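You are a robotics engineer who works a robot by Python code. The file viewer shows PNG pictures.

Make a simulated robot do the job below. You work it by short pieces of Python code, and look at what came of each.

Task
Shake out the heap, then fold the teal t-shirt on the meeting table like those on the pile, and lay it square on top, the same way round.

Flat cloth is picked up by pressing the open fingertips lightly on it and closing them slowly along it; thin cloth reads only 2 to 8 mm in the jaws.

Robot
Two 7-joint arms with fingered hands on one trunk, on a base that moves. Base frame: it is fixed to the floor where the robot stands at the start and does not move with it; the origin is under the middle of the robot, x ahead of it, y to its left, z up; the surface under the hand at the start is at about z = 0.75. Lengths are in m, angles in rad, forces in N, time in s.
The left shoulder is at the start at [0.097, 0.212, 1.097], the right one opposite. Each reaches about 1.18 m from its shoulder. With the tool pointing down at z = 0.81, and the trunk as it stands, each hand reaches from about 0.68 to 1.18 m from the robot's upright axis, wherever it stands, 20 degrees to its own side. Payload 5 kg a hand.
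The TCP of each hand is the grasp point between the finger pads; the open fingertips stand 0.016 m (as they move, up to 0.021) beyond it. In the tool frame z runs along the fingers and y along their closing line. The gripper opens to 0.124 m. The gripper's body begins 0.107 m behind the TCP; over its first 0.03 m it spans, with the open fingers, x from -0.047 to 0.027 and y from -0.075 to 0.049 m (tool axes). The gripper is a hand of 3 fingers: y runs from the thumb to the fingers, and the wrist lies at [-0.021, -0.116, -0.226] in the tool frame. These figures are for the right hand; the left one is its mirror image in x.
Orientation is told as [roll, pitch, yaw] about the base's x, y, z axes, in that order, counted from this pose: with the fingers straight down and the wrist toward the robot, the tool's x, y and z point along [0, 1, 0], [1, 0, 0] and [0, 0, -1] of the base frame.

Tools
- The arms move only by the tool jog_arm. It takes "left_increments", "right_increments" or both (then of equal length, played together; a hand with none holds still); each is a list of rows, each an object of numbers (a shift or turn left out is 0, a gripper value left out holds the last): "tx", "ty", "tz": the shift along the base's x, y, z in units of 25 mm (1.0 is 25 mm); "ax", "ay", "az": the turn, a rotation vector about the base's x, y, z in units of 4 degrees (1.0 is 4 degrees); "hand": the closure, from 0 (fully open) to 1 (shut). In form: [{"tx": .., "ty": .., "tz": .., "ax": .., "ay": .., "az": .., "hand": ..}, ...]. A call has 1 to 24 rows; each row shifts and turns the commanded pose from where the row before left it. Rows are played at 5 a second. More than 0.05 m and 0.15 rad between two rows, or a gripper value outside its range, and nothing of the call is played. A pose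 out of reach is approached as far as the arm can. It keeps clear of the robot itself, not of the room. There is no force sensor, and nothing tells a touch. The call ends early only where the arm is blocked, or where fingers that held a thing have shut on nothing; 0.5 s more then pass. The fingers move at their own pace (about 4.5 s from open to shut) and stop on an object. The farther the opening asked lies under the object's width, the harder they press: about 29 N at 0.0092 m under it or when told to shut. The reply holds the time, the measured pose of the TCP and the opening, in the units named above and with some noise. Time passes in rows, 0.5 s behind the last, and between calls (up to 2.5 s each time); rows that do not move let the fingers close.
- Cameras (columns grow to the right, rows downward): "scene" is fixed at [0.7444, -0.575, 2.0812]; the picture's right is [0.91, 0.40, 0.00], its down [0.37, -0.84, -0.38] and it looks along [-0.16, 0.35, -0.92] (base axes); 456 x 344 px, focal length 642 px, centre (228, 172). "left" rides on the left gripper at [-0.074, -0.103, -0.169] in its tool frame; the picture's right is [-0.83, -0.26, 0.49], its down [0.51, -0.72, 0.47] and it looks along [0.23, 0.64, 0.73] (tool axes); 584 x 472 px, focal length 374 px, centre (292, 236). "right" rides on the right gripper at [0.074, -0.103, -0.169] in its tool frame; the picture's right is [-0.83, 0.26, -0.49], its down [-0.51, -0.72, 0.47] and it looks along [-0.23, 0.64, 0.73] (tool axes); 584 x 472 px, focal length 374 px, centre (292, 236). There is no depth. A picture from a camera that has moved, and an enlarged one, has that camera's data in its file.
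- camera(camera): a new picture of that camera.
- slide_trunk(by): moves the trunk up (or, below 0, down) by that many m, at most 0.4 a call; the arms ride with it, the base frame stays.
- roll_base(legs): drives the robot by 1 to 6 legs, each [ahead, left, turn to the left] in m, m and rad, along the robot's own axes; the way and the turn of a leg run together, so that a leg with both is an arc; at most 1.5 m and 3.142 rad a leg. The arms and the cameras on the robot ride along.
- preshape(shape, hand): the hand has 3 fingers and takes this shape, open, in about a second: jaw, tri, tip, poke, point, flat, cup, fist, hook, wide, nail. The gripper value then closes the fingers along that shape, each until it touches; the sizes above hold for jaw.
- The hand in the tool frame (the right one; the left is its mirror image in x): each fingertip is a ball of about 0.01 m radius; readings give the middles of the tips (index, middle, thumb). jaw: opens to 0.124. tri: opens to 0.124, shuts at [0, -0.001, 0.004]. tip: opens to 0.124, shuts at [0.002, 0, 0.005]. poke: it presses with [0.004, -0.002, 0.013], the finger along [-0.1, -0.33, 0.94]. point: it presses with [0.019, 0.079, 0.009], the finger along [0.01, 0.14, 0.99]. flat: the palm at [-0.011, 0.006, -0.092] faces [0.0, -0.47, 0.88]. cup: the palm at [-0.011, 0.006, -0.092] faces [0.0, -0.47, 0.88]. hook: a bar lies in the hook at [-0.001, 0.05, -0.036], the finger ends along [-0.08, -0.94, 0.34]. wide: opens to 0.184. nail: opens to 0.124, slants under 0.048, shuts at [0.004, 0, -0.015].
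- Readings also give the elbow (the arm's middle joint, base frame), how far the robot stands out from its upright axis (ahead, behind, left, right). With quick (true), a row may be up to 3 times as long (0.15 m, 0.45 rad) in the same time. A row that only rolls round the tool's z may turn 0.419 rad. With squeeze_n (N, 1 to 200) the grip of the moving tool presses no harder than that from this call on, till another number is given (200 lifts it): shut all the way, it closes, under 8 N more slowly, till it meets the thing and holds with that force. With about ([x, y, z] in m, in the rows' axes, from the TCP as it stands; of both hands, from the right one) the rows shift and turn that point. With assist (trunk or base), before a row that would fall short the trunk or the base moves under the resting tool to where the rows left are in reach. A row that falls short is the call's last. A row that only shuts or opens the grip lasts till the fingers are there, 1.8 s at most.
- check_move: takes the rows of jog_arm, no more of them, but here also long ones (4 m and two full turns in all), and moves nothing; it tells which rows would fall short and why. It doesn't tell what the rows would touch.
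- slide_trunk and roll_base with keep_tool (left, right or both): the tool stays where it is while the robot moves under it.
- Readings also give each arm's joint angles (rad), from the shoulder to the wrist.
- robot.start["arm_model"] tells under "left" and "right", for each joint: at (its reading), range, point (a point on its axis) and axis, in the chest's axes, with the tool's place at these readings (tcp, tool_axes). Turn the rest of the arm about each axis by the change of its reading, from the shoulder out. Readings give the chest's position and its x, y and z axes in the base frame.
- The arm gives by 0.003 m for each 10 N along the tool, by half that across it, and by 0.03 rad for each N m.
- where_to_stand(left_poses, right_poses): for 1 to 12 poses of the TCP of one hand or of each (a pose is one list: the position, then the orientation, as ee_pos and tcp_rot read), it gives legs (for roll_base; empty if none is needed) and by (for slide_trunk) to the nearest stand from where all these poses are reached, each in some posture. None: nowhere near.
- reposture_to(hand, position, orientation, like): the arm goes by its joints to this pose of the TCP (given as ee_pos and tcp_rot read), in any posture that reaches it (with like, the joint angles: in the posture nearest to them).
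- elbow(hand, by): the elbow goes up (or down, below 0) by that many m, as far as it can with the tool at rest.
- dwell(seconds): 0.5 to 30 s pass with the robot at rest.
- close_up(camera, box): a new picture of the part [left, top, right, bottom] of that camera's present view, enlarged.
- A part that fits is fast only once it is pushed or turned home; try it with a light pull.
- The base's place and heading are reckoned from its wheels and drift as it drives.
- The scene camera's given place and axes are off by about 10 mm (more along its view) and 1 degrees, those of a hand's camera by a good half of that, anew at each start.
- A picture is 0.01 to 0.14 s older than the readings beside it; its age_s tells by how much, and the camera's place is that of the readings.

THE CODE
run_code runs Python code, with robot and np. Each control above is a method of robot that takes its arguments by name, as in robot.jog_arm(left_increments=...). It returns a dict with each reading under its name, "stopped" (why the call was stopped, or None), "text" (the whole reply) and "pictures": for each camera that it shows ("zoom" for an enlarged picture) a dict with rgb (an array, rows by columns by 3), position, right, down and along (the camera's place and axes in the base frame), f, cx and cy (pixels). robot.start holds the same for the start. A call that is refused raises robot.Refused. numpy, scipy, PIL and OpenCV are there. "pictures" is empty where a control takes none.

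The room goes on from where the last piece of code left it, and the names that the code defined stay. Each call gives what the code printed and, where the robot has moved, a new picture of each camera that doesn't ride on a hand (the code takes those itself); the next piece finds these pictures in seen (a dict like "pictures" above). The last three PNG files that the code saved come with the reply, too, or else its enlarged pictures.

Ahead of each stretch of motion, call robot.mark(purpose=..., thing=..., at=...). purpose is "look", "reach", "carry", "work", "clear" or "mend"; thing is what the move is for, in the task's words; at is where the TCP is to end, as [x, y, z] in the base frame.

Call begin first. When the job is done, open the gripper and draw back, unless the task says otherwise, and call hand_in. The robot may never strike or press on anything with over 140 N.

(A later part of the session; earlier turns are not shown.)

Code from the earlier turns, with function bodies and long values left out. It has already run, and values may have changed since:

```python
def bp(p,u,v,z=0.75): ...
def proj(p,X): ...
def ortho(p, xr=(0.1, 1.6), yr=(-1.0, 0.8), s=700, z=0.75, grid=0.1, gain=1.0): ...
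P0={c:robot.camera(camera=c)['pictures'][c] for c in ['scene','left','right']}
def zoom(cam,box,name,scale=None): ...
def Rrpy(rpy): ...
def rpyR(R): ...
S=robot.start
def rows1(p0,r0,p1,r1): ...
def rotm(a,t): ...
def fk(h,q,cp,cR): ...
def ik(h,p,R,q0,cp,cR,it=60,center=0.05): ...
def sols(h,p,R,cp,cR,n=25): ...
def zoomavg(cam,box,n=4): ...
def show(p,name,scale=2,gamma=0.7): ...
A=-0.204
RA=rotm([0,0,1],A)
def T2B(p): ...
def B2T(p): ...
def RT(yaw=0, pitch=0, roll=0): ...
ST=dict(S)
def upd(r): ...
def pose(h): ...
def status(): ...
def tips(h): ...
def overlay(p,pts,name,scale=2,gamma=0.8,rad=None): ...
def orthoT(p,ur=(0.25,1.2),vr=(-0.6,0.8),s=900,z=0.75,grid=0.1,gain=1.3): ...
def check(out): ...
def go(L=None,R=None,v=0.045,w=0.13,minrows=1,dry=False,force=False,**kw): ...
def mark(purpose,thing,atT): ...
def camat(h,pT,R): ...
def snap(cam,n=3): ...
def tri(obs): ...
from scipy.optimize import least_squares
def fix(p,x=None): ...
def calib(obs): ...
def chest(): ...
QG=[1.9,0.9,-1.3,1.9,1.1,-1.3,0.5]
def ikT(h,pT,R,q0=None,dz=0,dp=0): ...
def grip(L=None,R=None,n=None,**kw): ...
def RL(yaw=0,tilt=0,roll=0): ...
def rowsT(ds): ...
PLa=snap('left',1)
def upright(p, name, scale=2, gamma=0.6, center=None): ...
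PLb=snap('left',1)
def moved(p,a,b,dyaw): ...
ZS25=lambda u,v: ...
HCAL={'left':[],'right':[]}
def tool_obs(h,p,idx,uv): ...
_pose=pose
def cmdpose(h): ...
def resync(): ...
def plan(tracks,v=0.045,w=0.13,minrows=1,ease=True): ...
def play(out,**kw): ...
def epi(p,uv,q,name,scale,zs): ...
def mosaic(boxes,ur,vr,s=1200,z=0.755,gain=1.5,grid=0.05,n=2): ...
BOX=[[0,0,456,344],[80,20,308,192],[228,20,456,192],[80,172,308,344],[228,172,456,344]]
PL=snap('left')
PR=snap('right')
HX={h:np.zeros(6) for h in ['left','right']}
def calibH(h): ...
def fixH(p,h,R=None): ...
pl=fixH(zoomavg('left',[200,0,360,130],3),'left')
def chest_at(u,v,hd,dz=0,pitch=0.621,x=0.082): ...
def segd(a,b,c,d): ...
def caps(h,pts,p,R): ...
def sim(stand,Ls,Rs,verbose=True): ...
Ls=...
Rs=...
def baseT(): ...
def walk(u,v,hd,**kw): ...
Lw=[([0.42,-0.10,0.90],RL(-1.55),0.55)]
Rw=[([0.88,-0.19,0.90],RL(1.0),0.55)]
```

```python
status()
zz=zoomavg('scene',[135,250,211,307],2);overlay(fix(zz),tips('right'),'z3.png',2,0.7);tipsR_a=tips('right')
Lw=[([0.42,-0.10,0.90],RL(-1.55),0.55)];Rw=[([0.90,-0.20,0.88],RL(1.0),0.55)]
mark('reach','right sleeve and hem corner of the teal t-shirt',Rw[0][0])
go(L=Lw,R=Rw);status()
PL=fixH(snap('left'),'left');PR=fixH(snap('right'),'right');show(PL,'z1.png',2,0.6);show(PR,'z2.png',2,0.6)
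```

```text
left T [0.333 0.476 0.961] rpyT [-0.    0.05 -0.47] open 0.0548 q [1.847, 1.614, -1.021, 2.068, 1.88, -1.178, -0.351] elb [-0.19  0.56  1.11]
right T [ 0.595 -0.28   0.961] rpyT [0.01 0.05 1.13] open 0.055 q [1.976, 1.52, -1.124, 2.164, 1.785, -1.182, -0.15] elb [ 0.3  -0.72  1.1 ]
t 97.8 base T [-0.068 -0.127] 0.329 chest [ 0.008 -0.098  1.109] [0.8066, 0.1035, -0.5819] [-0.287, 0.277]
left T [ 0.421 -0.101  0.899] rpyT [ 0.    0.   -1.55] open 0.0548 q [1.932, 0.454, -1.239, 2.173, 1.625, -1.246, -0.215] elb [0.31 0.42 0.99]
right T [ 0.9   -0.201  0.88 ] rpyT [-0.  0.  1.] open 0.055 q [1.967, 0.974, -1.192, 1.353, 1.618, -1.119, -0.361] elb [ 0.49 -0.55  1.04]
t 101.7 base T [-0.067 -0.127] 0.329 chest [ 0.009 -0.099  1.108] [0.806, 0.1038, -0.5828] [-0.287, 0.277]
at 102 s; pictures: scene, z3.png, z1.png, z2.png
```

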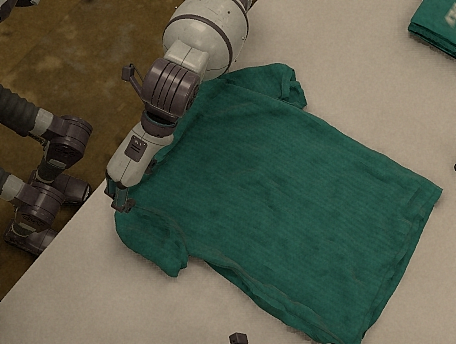

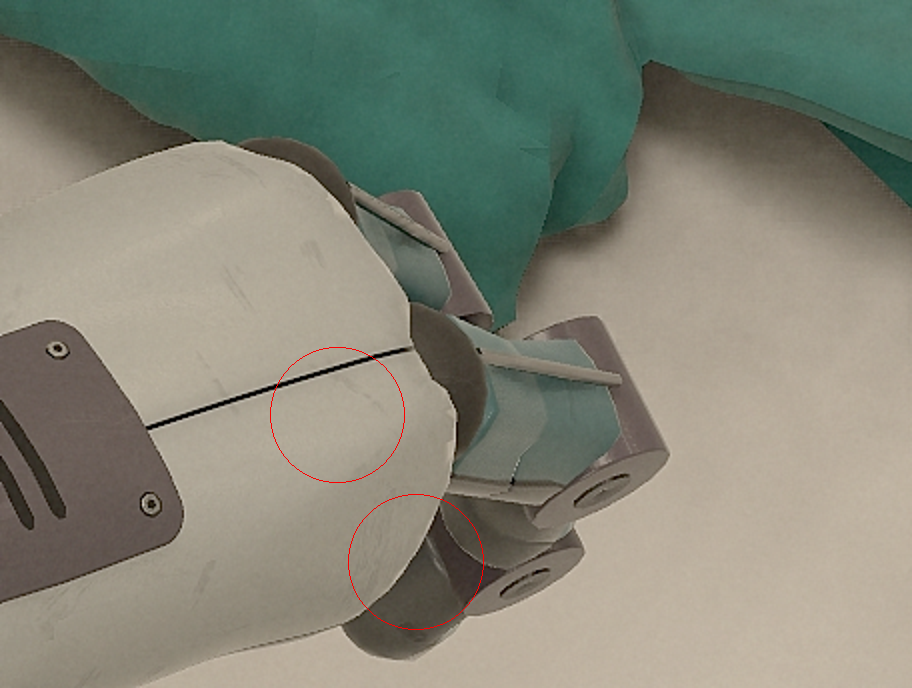

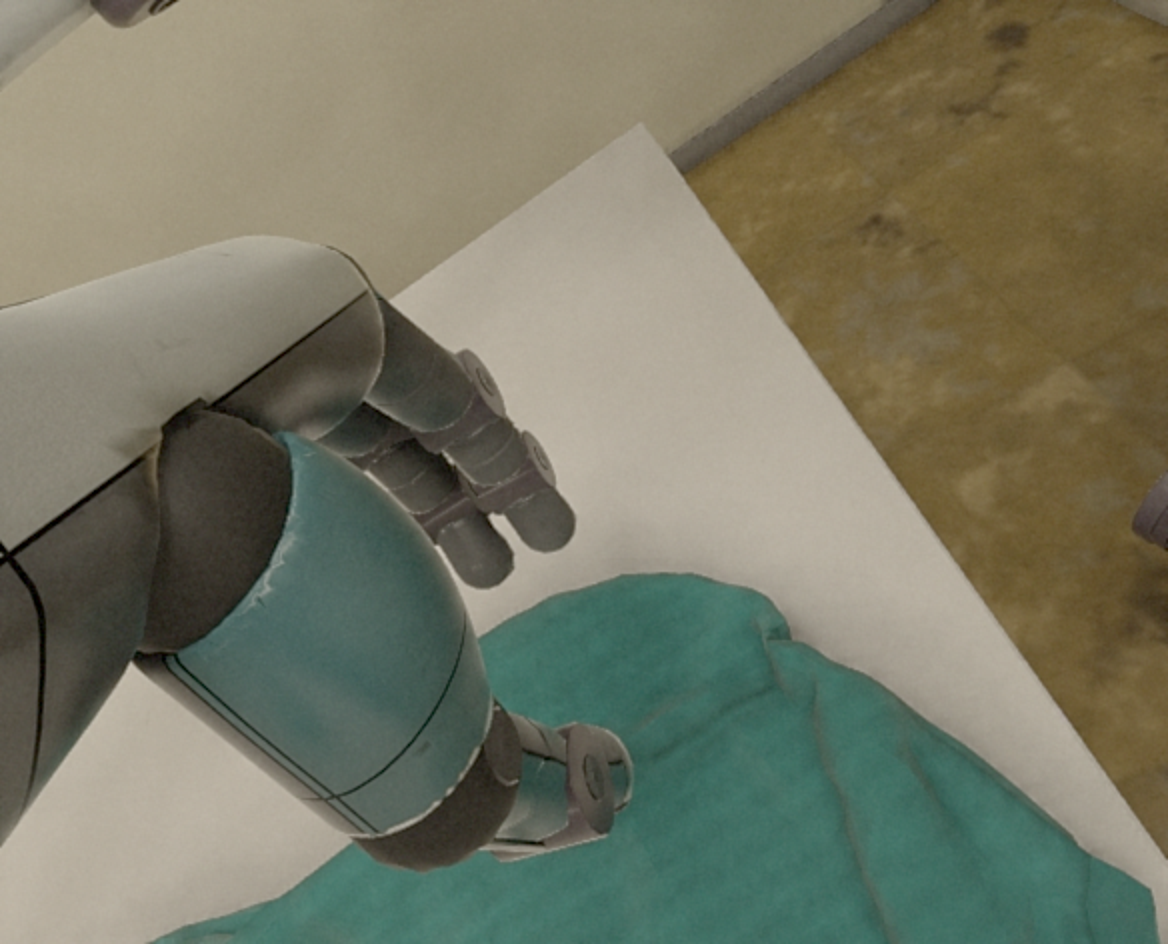

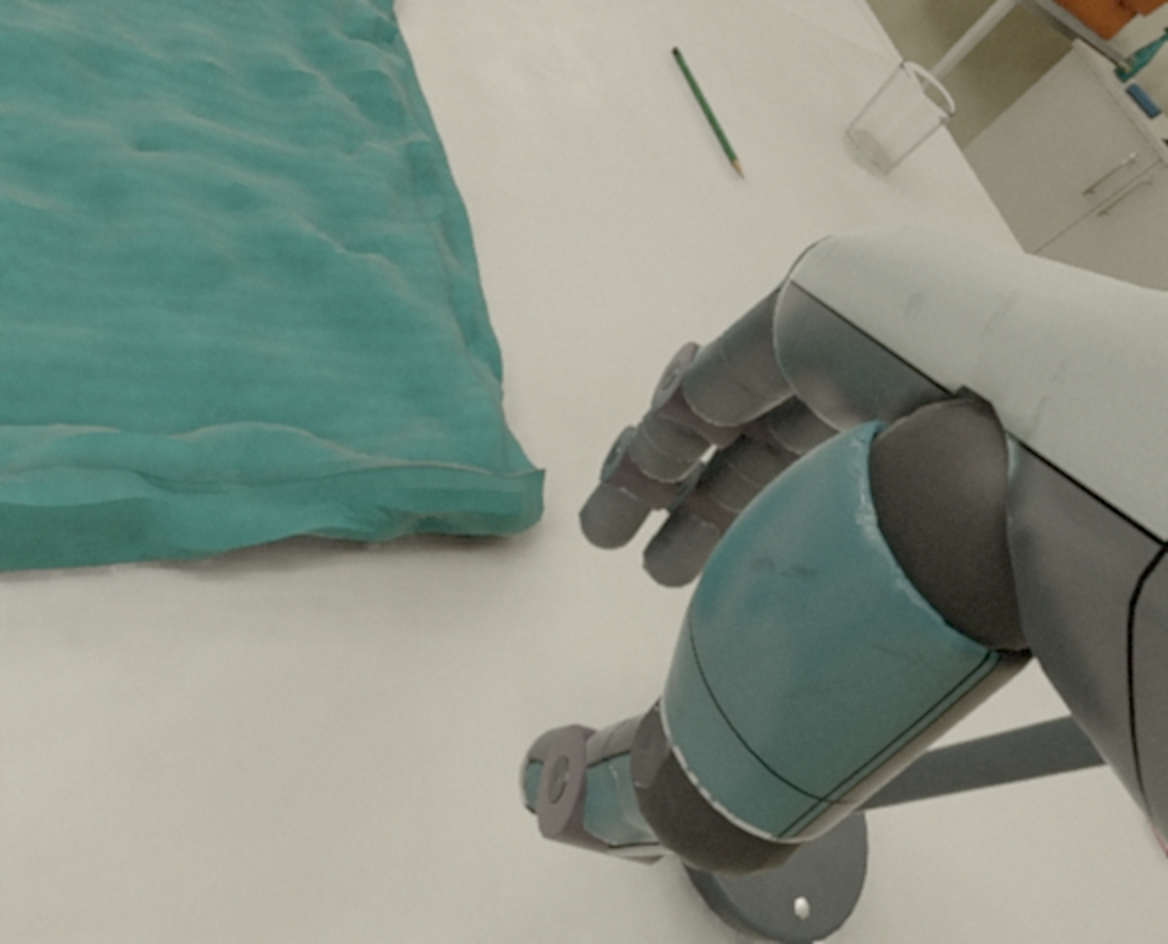

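```python
status()
ZR=upright(fixH(zoomavg('right',[130,180,300,310],3),'right'),'z1.png',2,0.55)
orthoT(PR,(0.75,1.12),(-0.33,0.1),2200,z=0.757,grid=0.02,gain=1.4).save('z2.png')
orthoT(PL,(0.28,0.6),(-0.28,0.08),2400,z=0.76,grid=0.02,gain=1.4).save('z3.png')
print('corner',tri([(PR,(545/2,469/2)),(pl,None)][:1]+[(fixH(PLb,'left',RL(-1.1,0.7)),(0,0))][:0]+[(PR,(545/2,469/2))]) if False else B2T(bp(PR,545/2,469/2,0.775)))
```

```text
left T [ 0.421 -0.101  0.899] rpyT [ 0.    0.   -1.55] open 0.0548 q [1.932, 0.454, -1.239, 2.173, 1.625, -1.246, -0.215] elb [0.31 0.42 0.99]
right T [ 0.9   -0.201  0.88 ] rpyT [-0.  0.  1.] open 0.055 q [1.967, 0.974, -1.192, 1.353, 1.618, -1.119, -0.361] elb [ 0.49 -0.55  1.04]
t 101.7 base T [-0.067 -0.127] 0.329 chest [ 0.009 -0.099  1.108] [0.806, 0.1038, -0.5828] [-0.287, 0.277]
corner [ 0.961 -0.092  0.775]
at 102 s; pictures: z1.png, z2.png, z3.png
```

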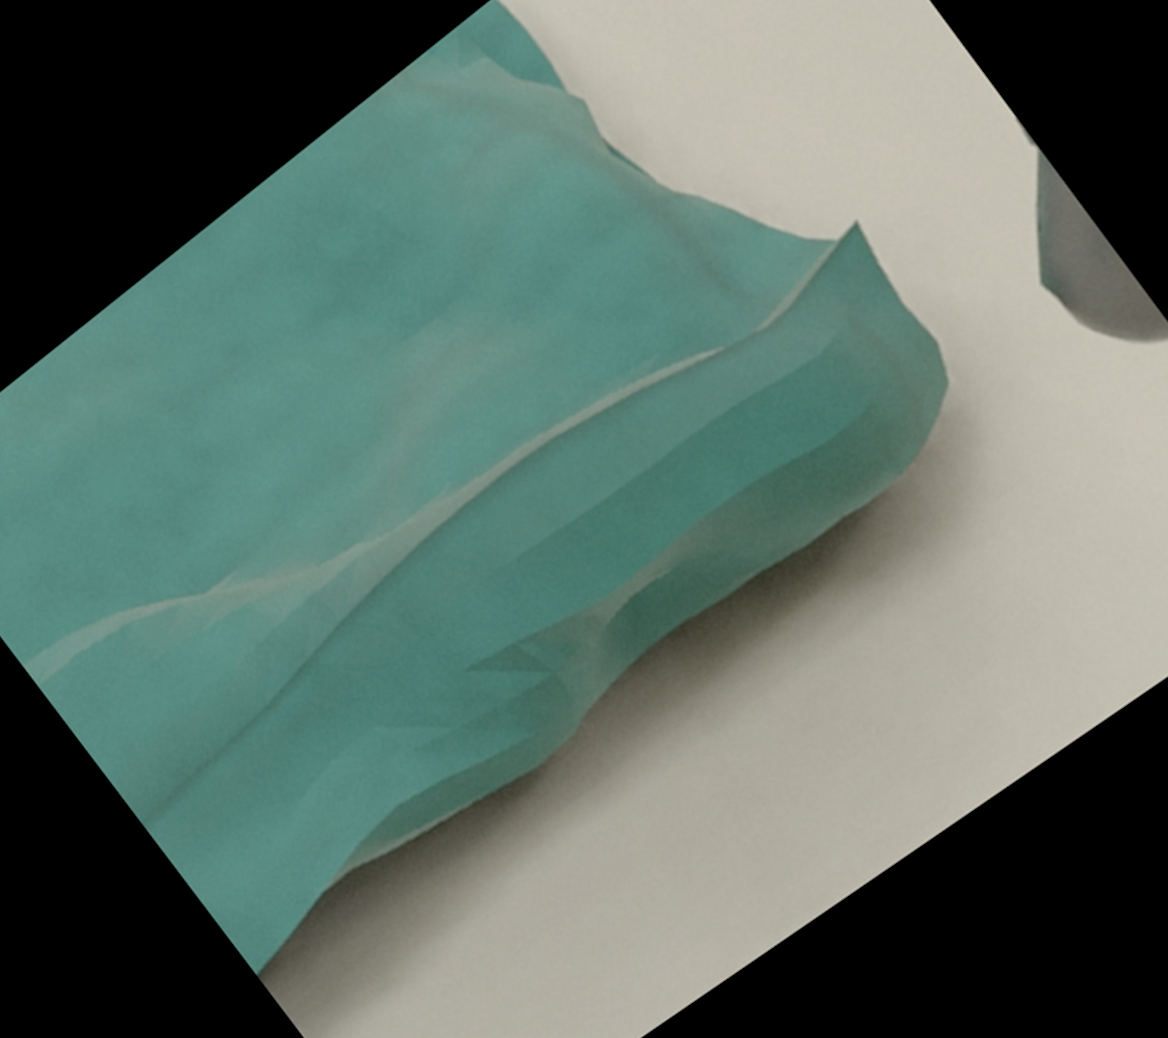

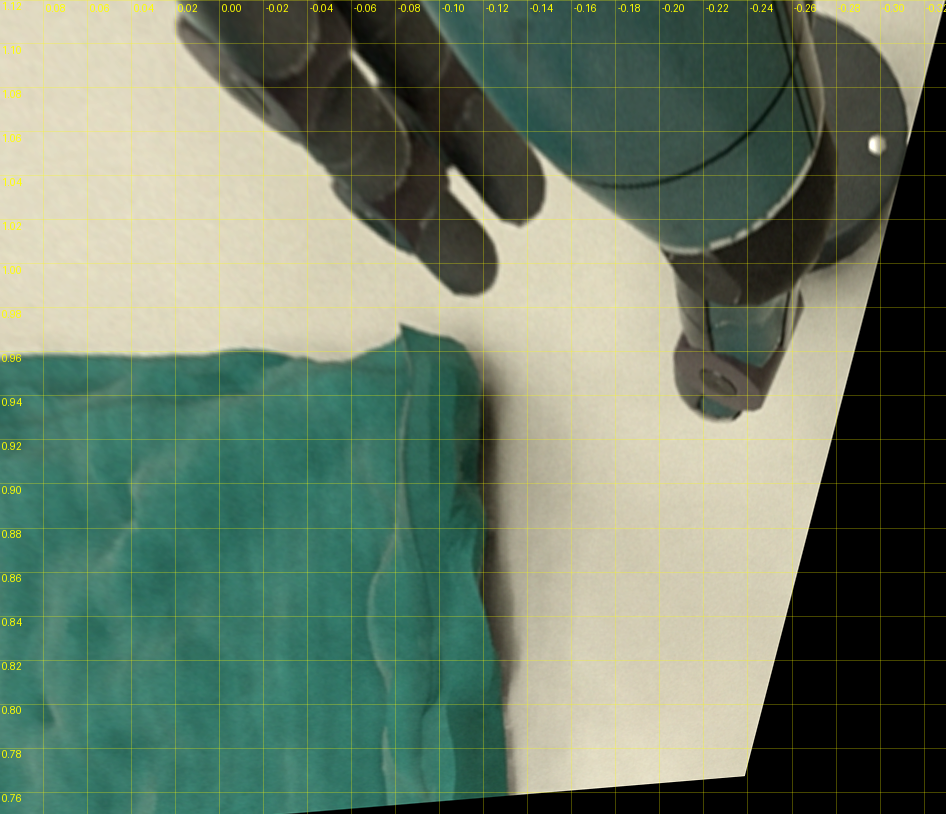

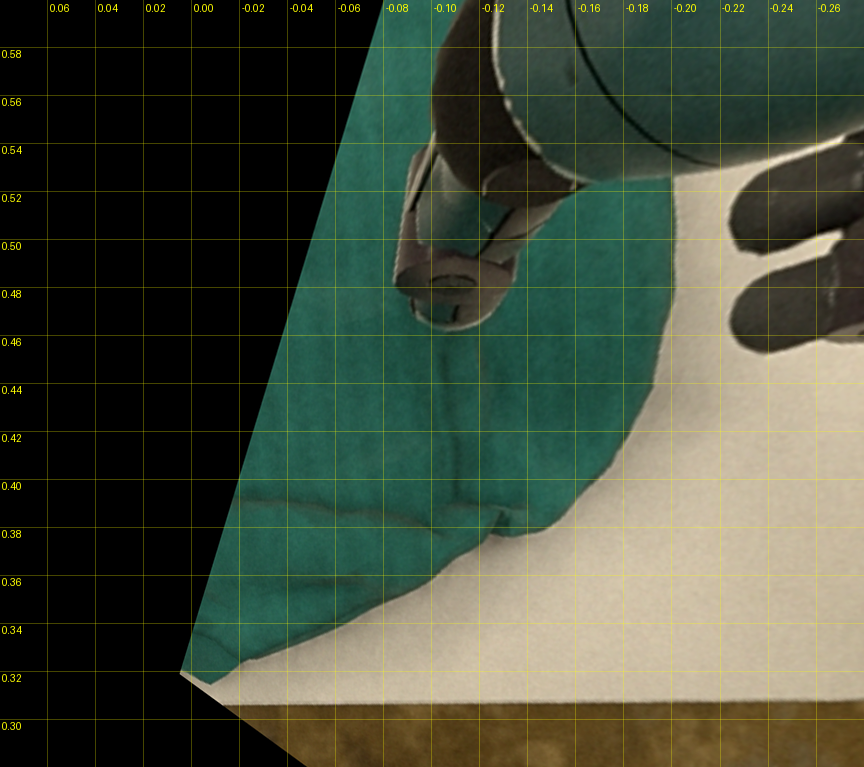

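```python
ZLh=upright(pl,'tmp.png',2,0.55)
X,e=tri([(ZLh,(473,121)),(ZR,(857,221))]);print('corner',X,e)
import os;os.remove('tmp.png')
mark('reach','right sleeve and hem corner of the teal t-shirt',[0.938,-0.098,0.774])
go(L=[([0.424,-0.165,0.83],RL(-1.72),0.56),([0.425,-0.172,0.795],RL(-1.75),0.56),([0.425,-0.172,0.768],RL(-1.75),0.56)],
   R=[([0.932,-0.11,0.83],RL(1.25),0.58),([0.938,-0.098,0.80],RL(1.3),0.58),([0.938,-0.098,0.774],RL(1.3),0.58)],v=0.028)
status()
show(zoomavg('left',[220,200,460,440],1),'z1.png',1.5,0.6);show(zoomavg('right',[124,200,364,440],1),'z2.png',1.5,0.6)
```

```text
corner [ 0.959 -0.094  0.778] [0.0005, 0.0005]
left T [ 0.426 -0.173  0.767] rpyT [ 0.    0.   -1.75] open 0.0548 q [1.792, 0.304, -1.412, 2.023, 1.51, -1.175, -0.456] elb [0.33 0.35 0.92]
right T [ 0.939 -0.099  0.775] rpyT [0.  0.  1.3] open 0.0525 q [1.894, 0.682, -1.178, 0.988, 1.716, -1.131, -0.805] elb [ 0.54 -0.43  1.  ]
t 103.8 base T [-0.067 -0.127] 0.329 chest [ 0.008 -0.099  1.109] [0.8065, 0.1039, -0.582] [-0.287, 0.277]
at 104 s; pictures: scene, z1.png, z2.png
```

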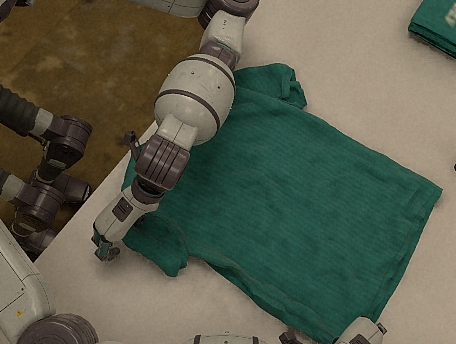

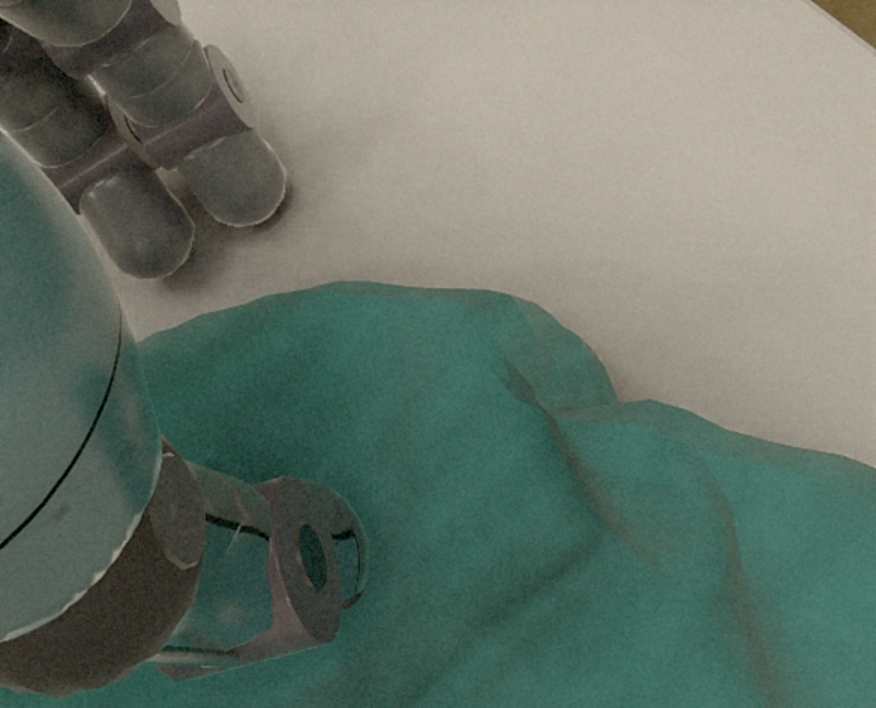

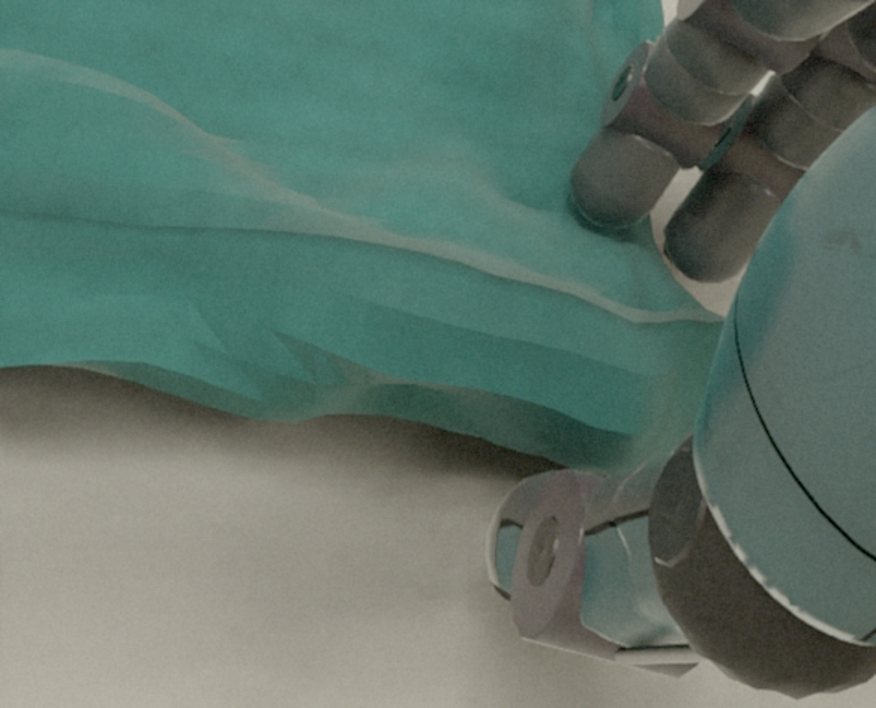

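```python
mark('reach','right sleeve and hem corner of the teal t-shirt',[0.932,-0.098,0.774])
go(L=[([0.425,-0.172,0.766],None,0.6)],R=[([0.932,-0.098,0.774],None,0.62)])
grip(L=1.0,R=1.0,n=2);status()
show(zoomavg('left',[220,200,460,440],1),'z1.png',1.5,0.6);show(zoomavg('right',[124,200,364,440],1),'z2.png',1.5,0.6)
```

```text
left T [ 0.426 -0.173  0.765] rpyT [ 0.    0.   -1.75] open 0.0143 q [1.789, 0.304, -1.414, 2.021, 1.508, -1.175, -0.457] elb [0.33 0.35 0.92]
right T [ 0.932 -0.1    0.774] rpyT [-0.   0.   1.3] open 0.0125 q [1.887, 0.698, -1.178, 1.023, 1.709, -1.124, -0.784] elb [ 0.54 -0.44  0.99]
t 106.3 base T [-0.067 -0.127] 0.329 chest [ 0.009 -0.099  1.109] [0.8064, 0.1039, -0.5822] [-0.287, 0.277]
at 107 s; pictures: scene, z1.png, z2.png
```

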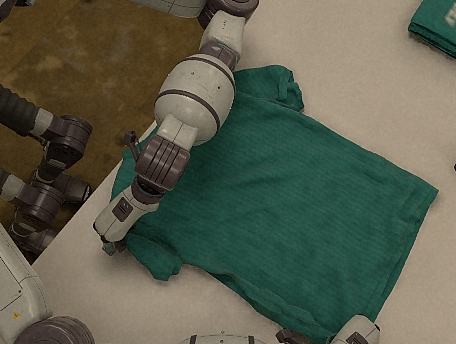

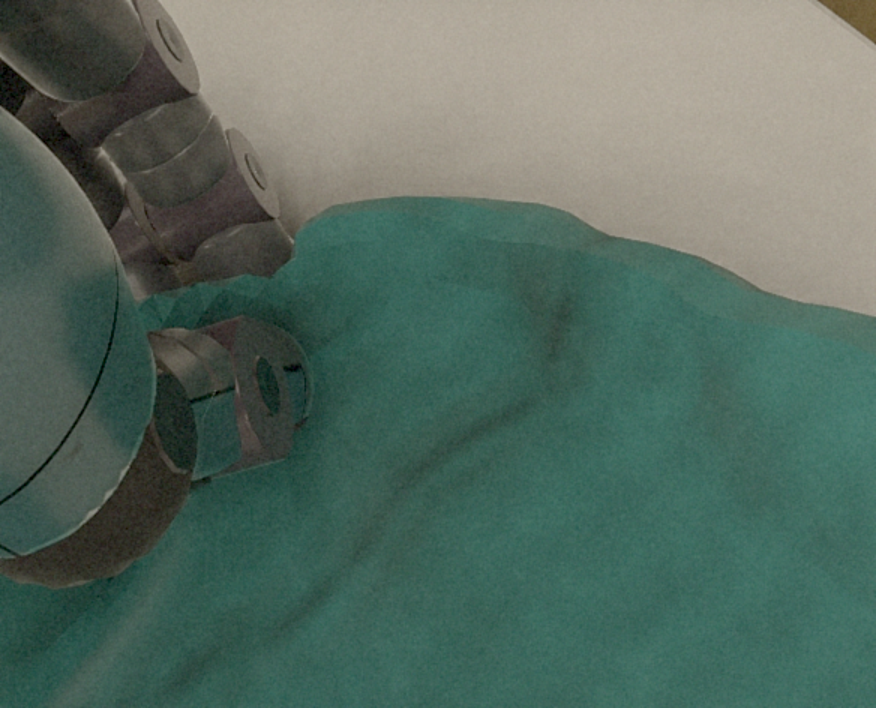

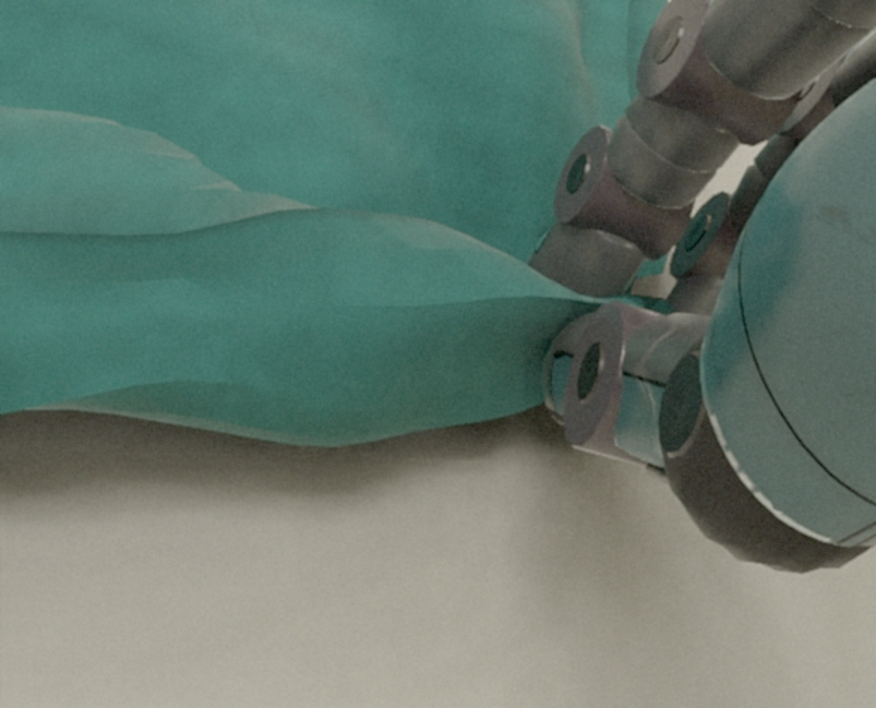

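```python
mosaic(BOX,(0.25,1.05),(-0.35,0.5),1300).save('z1.png')
PL=fixH(snap('left'),'left');PR=fixH(snap('right'),'right');show(PL,'z2.png',1.6,0.6);show(PR,'z3.png',1.6,0.6)
```

```text
at 107 s; pictures: z1.png, z2.png, z3.png
```

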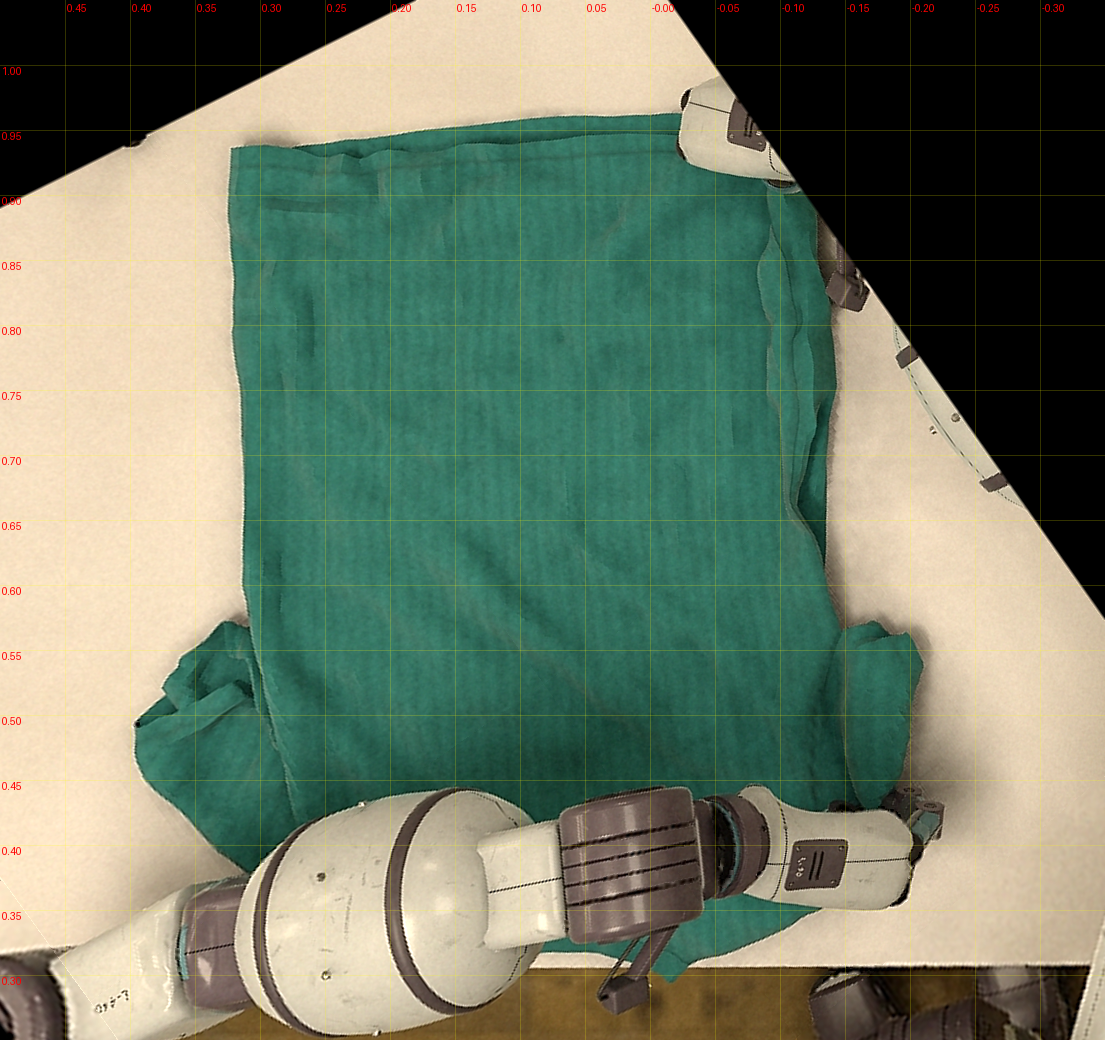

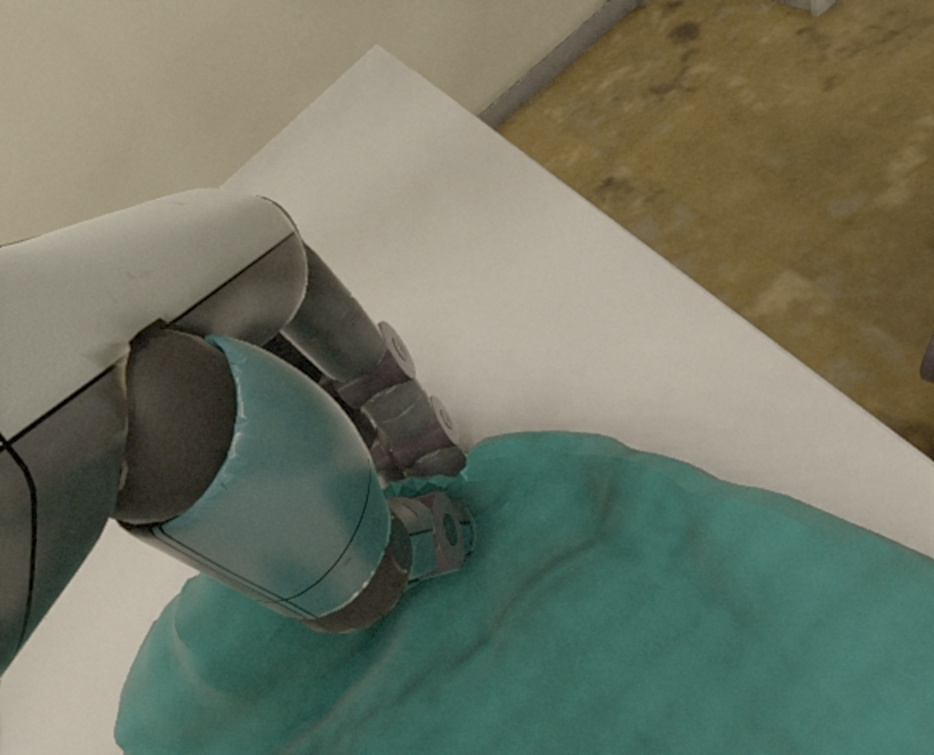

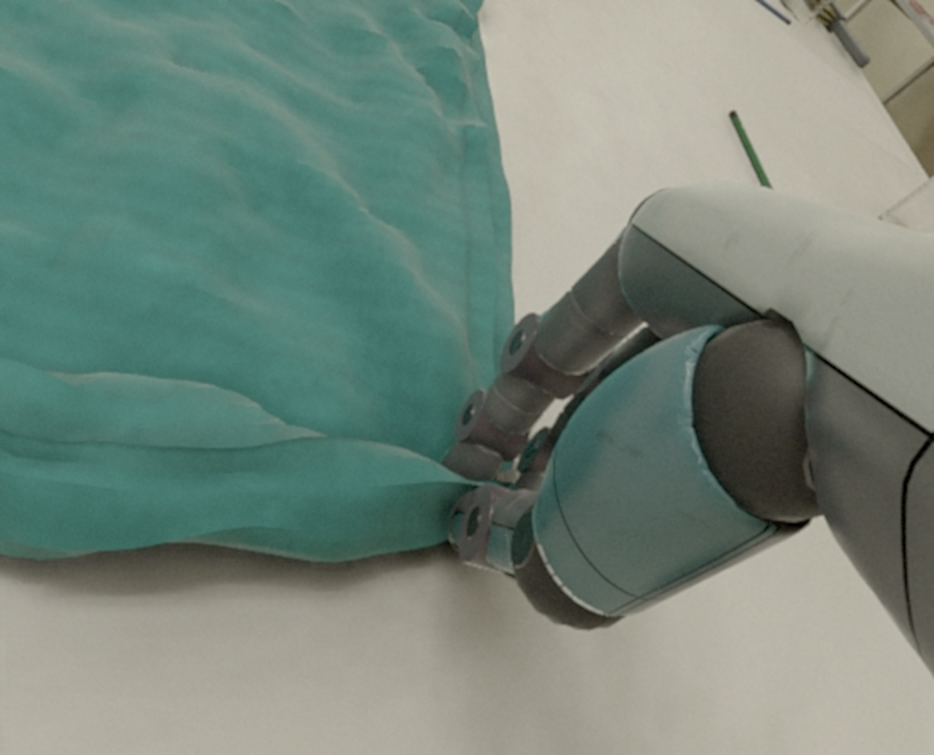

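```python
mark('work','teal t-shirt: fold the right side in',[0.935,-0.062,0.845])
play({h:[dict(hand=1.0,tz=0.01)]*2 for h in ['left','right']})
go(L=[([0.421,-0.168,0.80],RL(-1.7)),([0.417,-0.13,0.845],RL(-1.6)),([0.415,-0.072,0.865],RL(-1.55))],
   R=[([0.935,-0.115,0.795],RL(1.3)),([0.937,-0.10,0.828],RL(1.33)),([0.937,-0.062,0.845],RL(1.38))],v=0.022)
status()
show(snap('scene'),'z1.png',2.5,0.6)
PL=fixH(snap('left',1),'left');PR=fixH(snap('right',1),'right');show(PL,'z2.png',1.6,0.6);show(PR,'z3.png',1.6,0.6)
```

```text
left T [ 0.416 -0.073  0.864] rpyT [ 0.   -0.   -1.55] open 0.0047 q [1.873, 0.529, -1.258, 2.199, 1.6, -1.223, -0.286] elb [0.28 0.44 0.97]
right T [ 0.938 -0.064  0.845] rpyT [-0.    0.    1.38] open 0.0 q [1.979, 0.625, -1.164, 0.951, 1.728, -1.236, -0.827] elb [ 0.56 -0.4   1.03]
t 110.5 base T [-0.067 -0.127] 0.329 chest [ 0.009 -0.099  1.11 ] [0.8068, 0.1038, -0.5817] [-0.287, 0.277]
at 111 s; pictures: scene, z1.png, z2.png, z3.png
```

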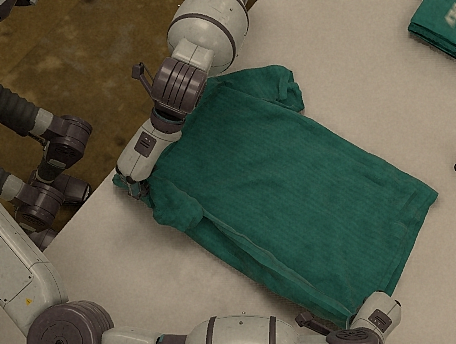

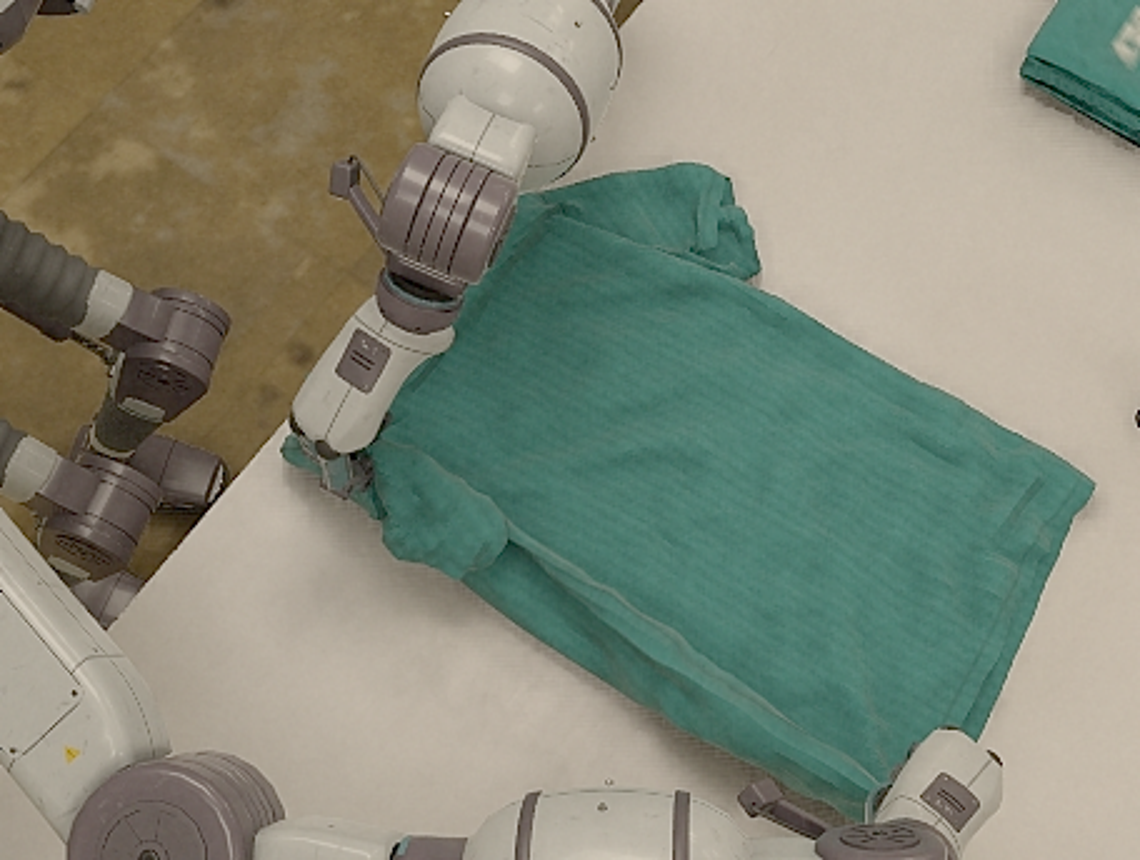

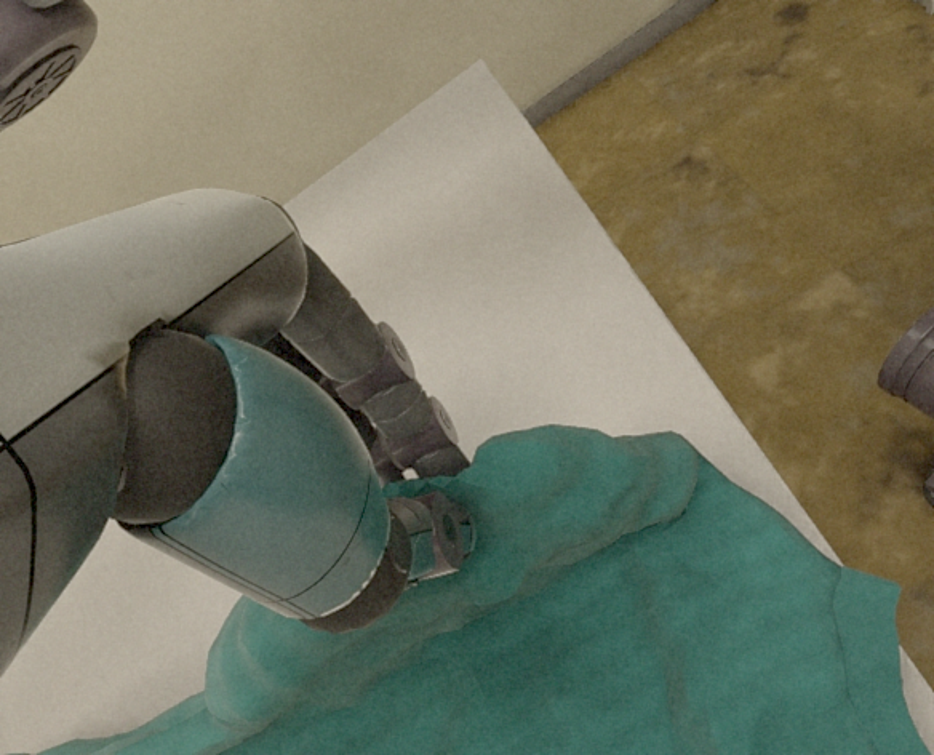

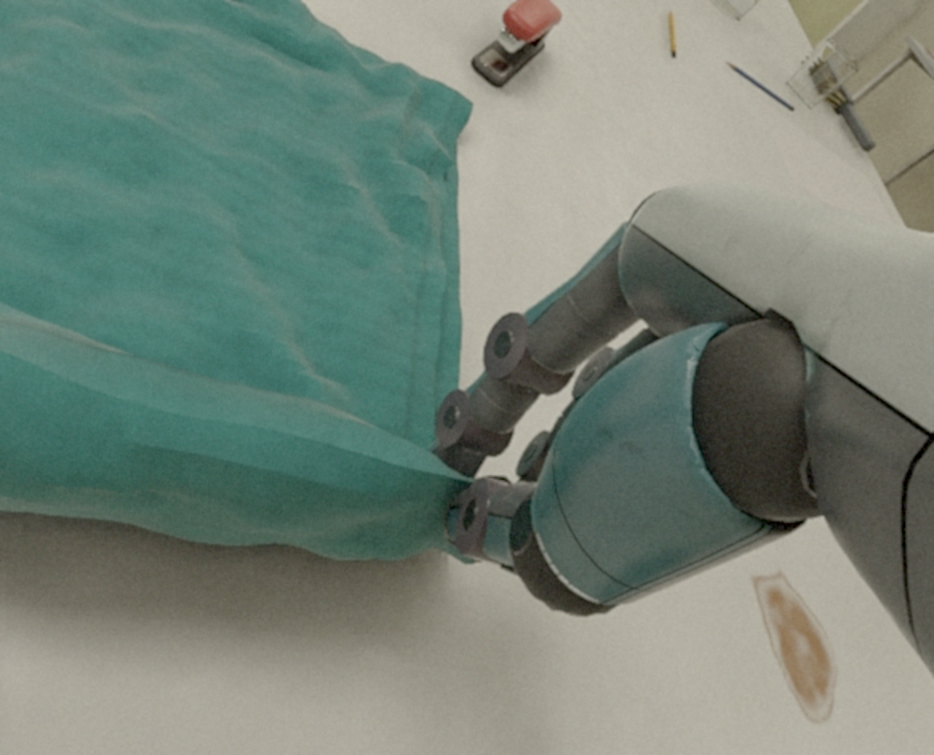

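```python
mark('work','teal t-shirt: fold the right side in',[0.937,0.0,0.787])
go(L=[([0.415,-0.025,0.84],RL(-1.5)),([0.415,0.005,0.797],RL(-1.45))],
   R=[([0.938,-0.022,0.82],RL(1.4)),([0.938,0.0,0.787],RL(1.42))],v=0.02)
status()
mosaic(BOX,(0.25,1.05),(-0.35,0.5),1300,z=0.76).save('z1.png')
PL=fixH(snap('left',1),'left');PR=fixH(snap('right',1),'right');show(PL,'z2.png',1.6,0.6);show(PR,'z3.png',1.6,0.6)
```

```text
left T [0.416 0.004 0.796] rpyT [ 0.    0.   -1.45] open 0.0047 q [1.763, 0.714, -1.281, 2.218, 1.539, -1.159, -0.377] elb [0.2  0.49 0.95]
right T [ 0.938 -0.001  0.787] rpyT [-0.    0.01  1.42] open 0.0 q [1.948, 0.499, -1.19, 0.829, 1.723, -1.183, -0.897] elb [ 0.56 -0.34  1.01]
t 113.8 base T [-0.067 -0.127] 0.329 chest [ 0.009 -0.099  1.11 ] [0.8065, 0.104, -0.582] [-0.287, 0.277]
at 115 s; pictures: scene, z1.png, z2.png, z3.png
```

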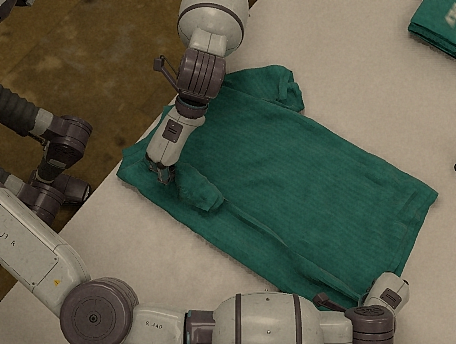

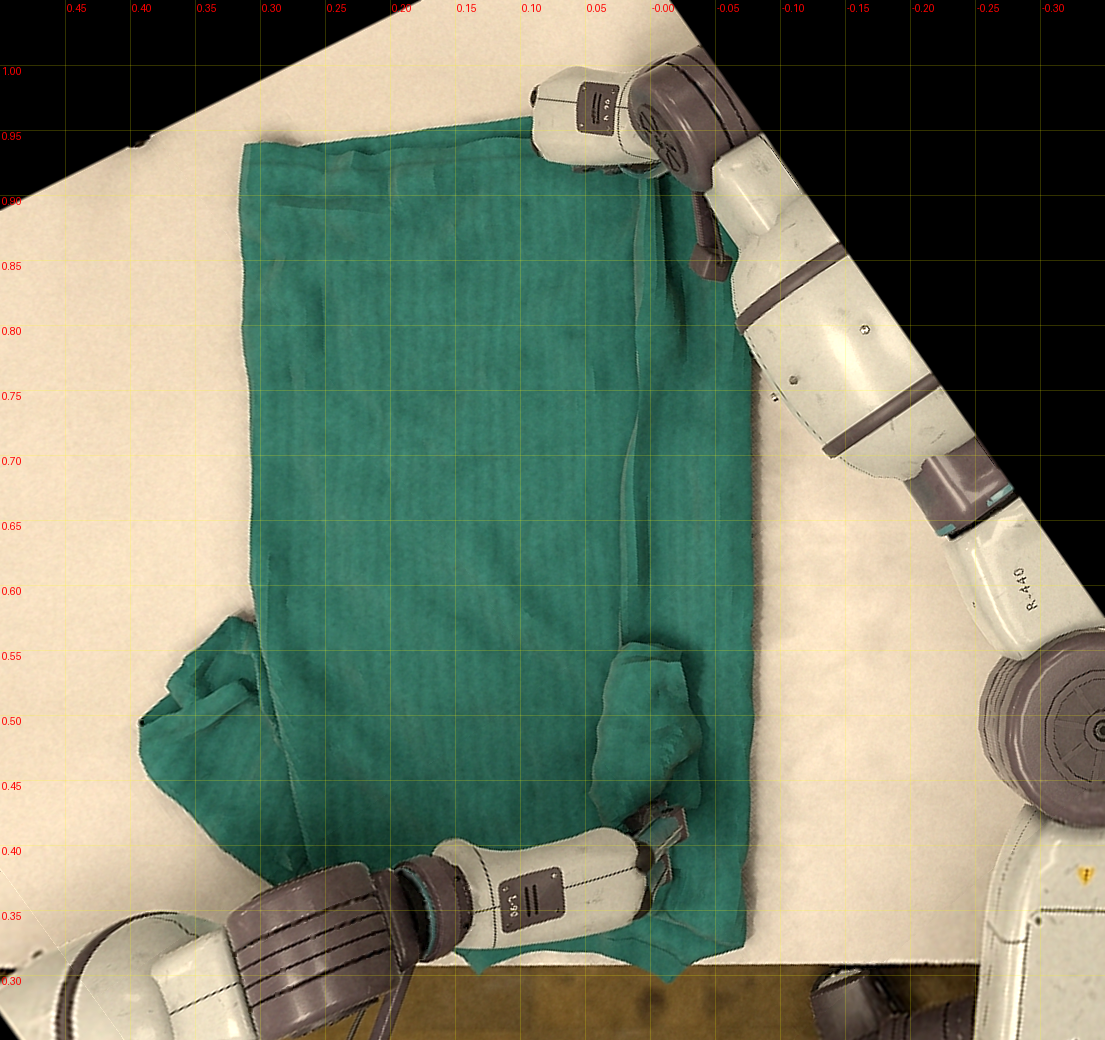

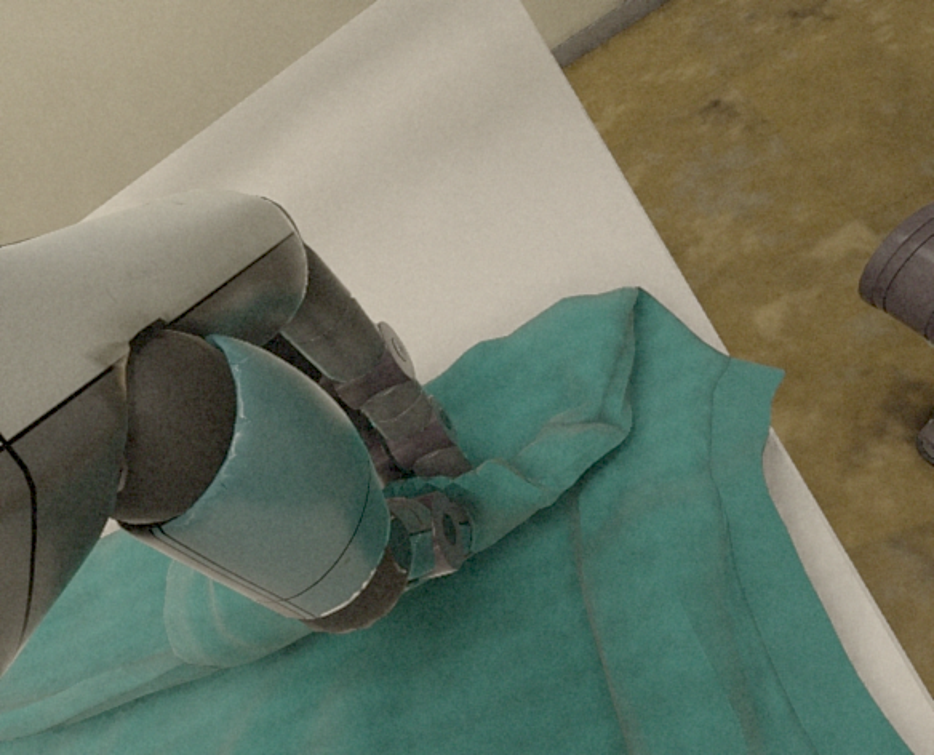

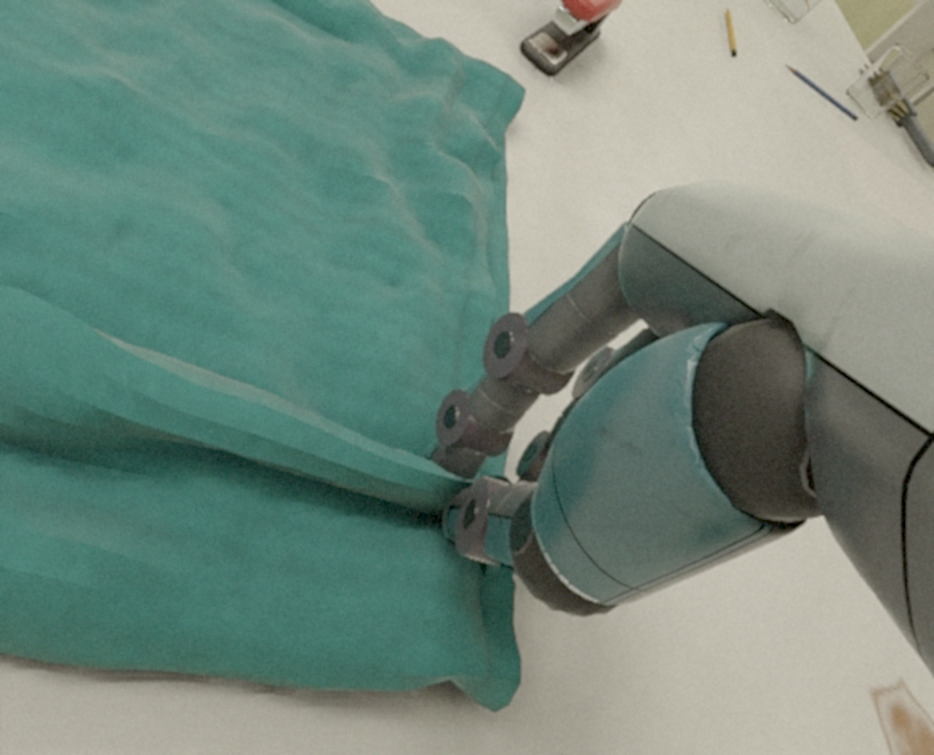

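```python
for uv in [(0,657),(200,674),(400,690),(497,710)]: print(B2T(bp(PR,uv[0]/1.6,uv[1]/1.6,0.755)).round(3))
for uv in [(430,383),(560,300),(638,288)]: print(B2T(bp(PL,uv[0]/1.6,uv[1]/1.6,0.76)).round(3))
mark('clear','teal t-shirt',[0.86,-0.12,0.93])
go(L=[([0.415,0.008,0.79],None)],R=[([0.938,0.006,0.781],None)])
grip(L=0.76,R=0.76,n=1)
go(L=[([0.415,0.012,0.85],None,0.7),([0.42,0.12,0.91],RL(-1.45),0.6)],R=[([0.938,0.006,0.84],None,0.7),([0.80,-0.12,0.93],RL(1.3),0.6)],v=0.035)
status()
```

```text
[ 0.827 -0.071  0.755]
[ 0.873 -0.064  0.755]
[ 0.933 -0.056  0.755]
[ 0.969 -0.054  0.755]
[ 0.427 -0.077  0.76 ]
[ 0.356 -0.086  0.76 ]
[ 0.324 -0.072  0.76 ]
left T [0.421 0.119 0.909] rpyT [ 0.    0.   -1.45] open 0.0467 q [1.874, 0.901, -1.107, 2.176, 1.866, -1.302, -0.559] elb [0.13 0.54 1.01]
right T [ 0.8   -0.121  0.93 ] rpyT [ 0.  -0.   1.3] open 0.0485 q [1.998, 0.97, -1.169, 1.573, 1.716, -1.215, -0.415] elb [ 0.49 -0.55  1.05]
t 120.0 base T [-0.067 -0.127] 0.329 chest [ 0.009 -0.099  1.109] [0.8063, 0.1039, -0.5823] [-0.287, 0.277]
at 120 s; pictures: scene
```

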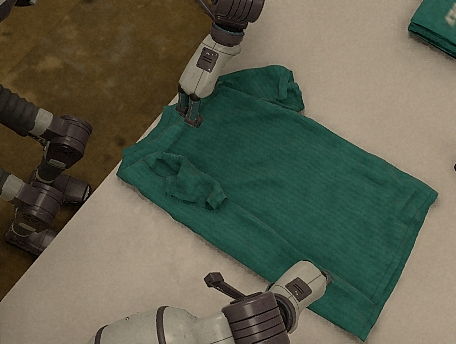

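```python
mosaic(BOX,(0.25,1.05),(-0.35,0.5),1300,z=0.76).save('z1.png')
PL=fixH(snap('left'),'left');show(PL,'z2.png',2,0.6)
ZS=fix(zoomavg('scene',[120,140,250,238],3));show(ZS,'z3.png',2.5,0.5)
```

```text
at 120 s; pictures: z1.png, z2.png, z3.png
```

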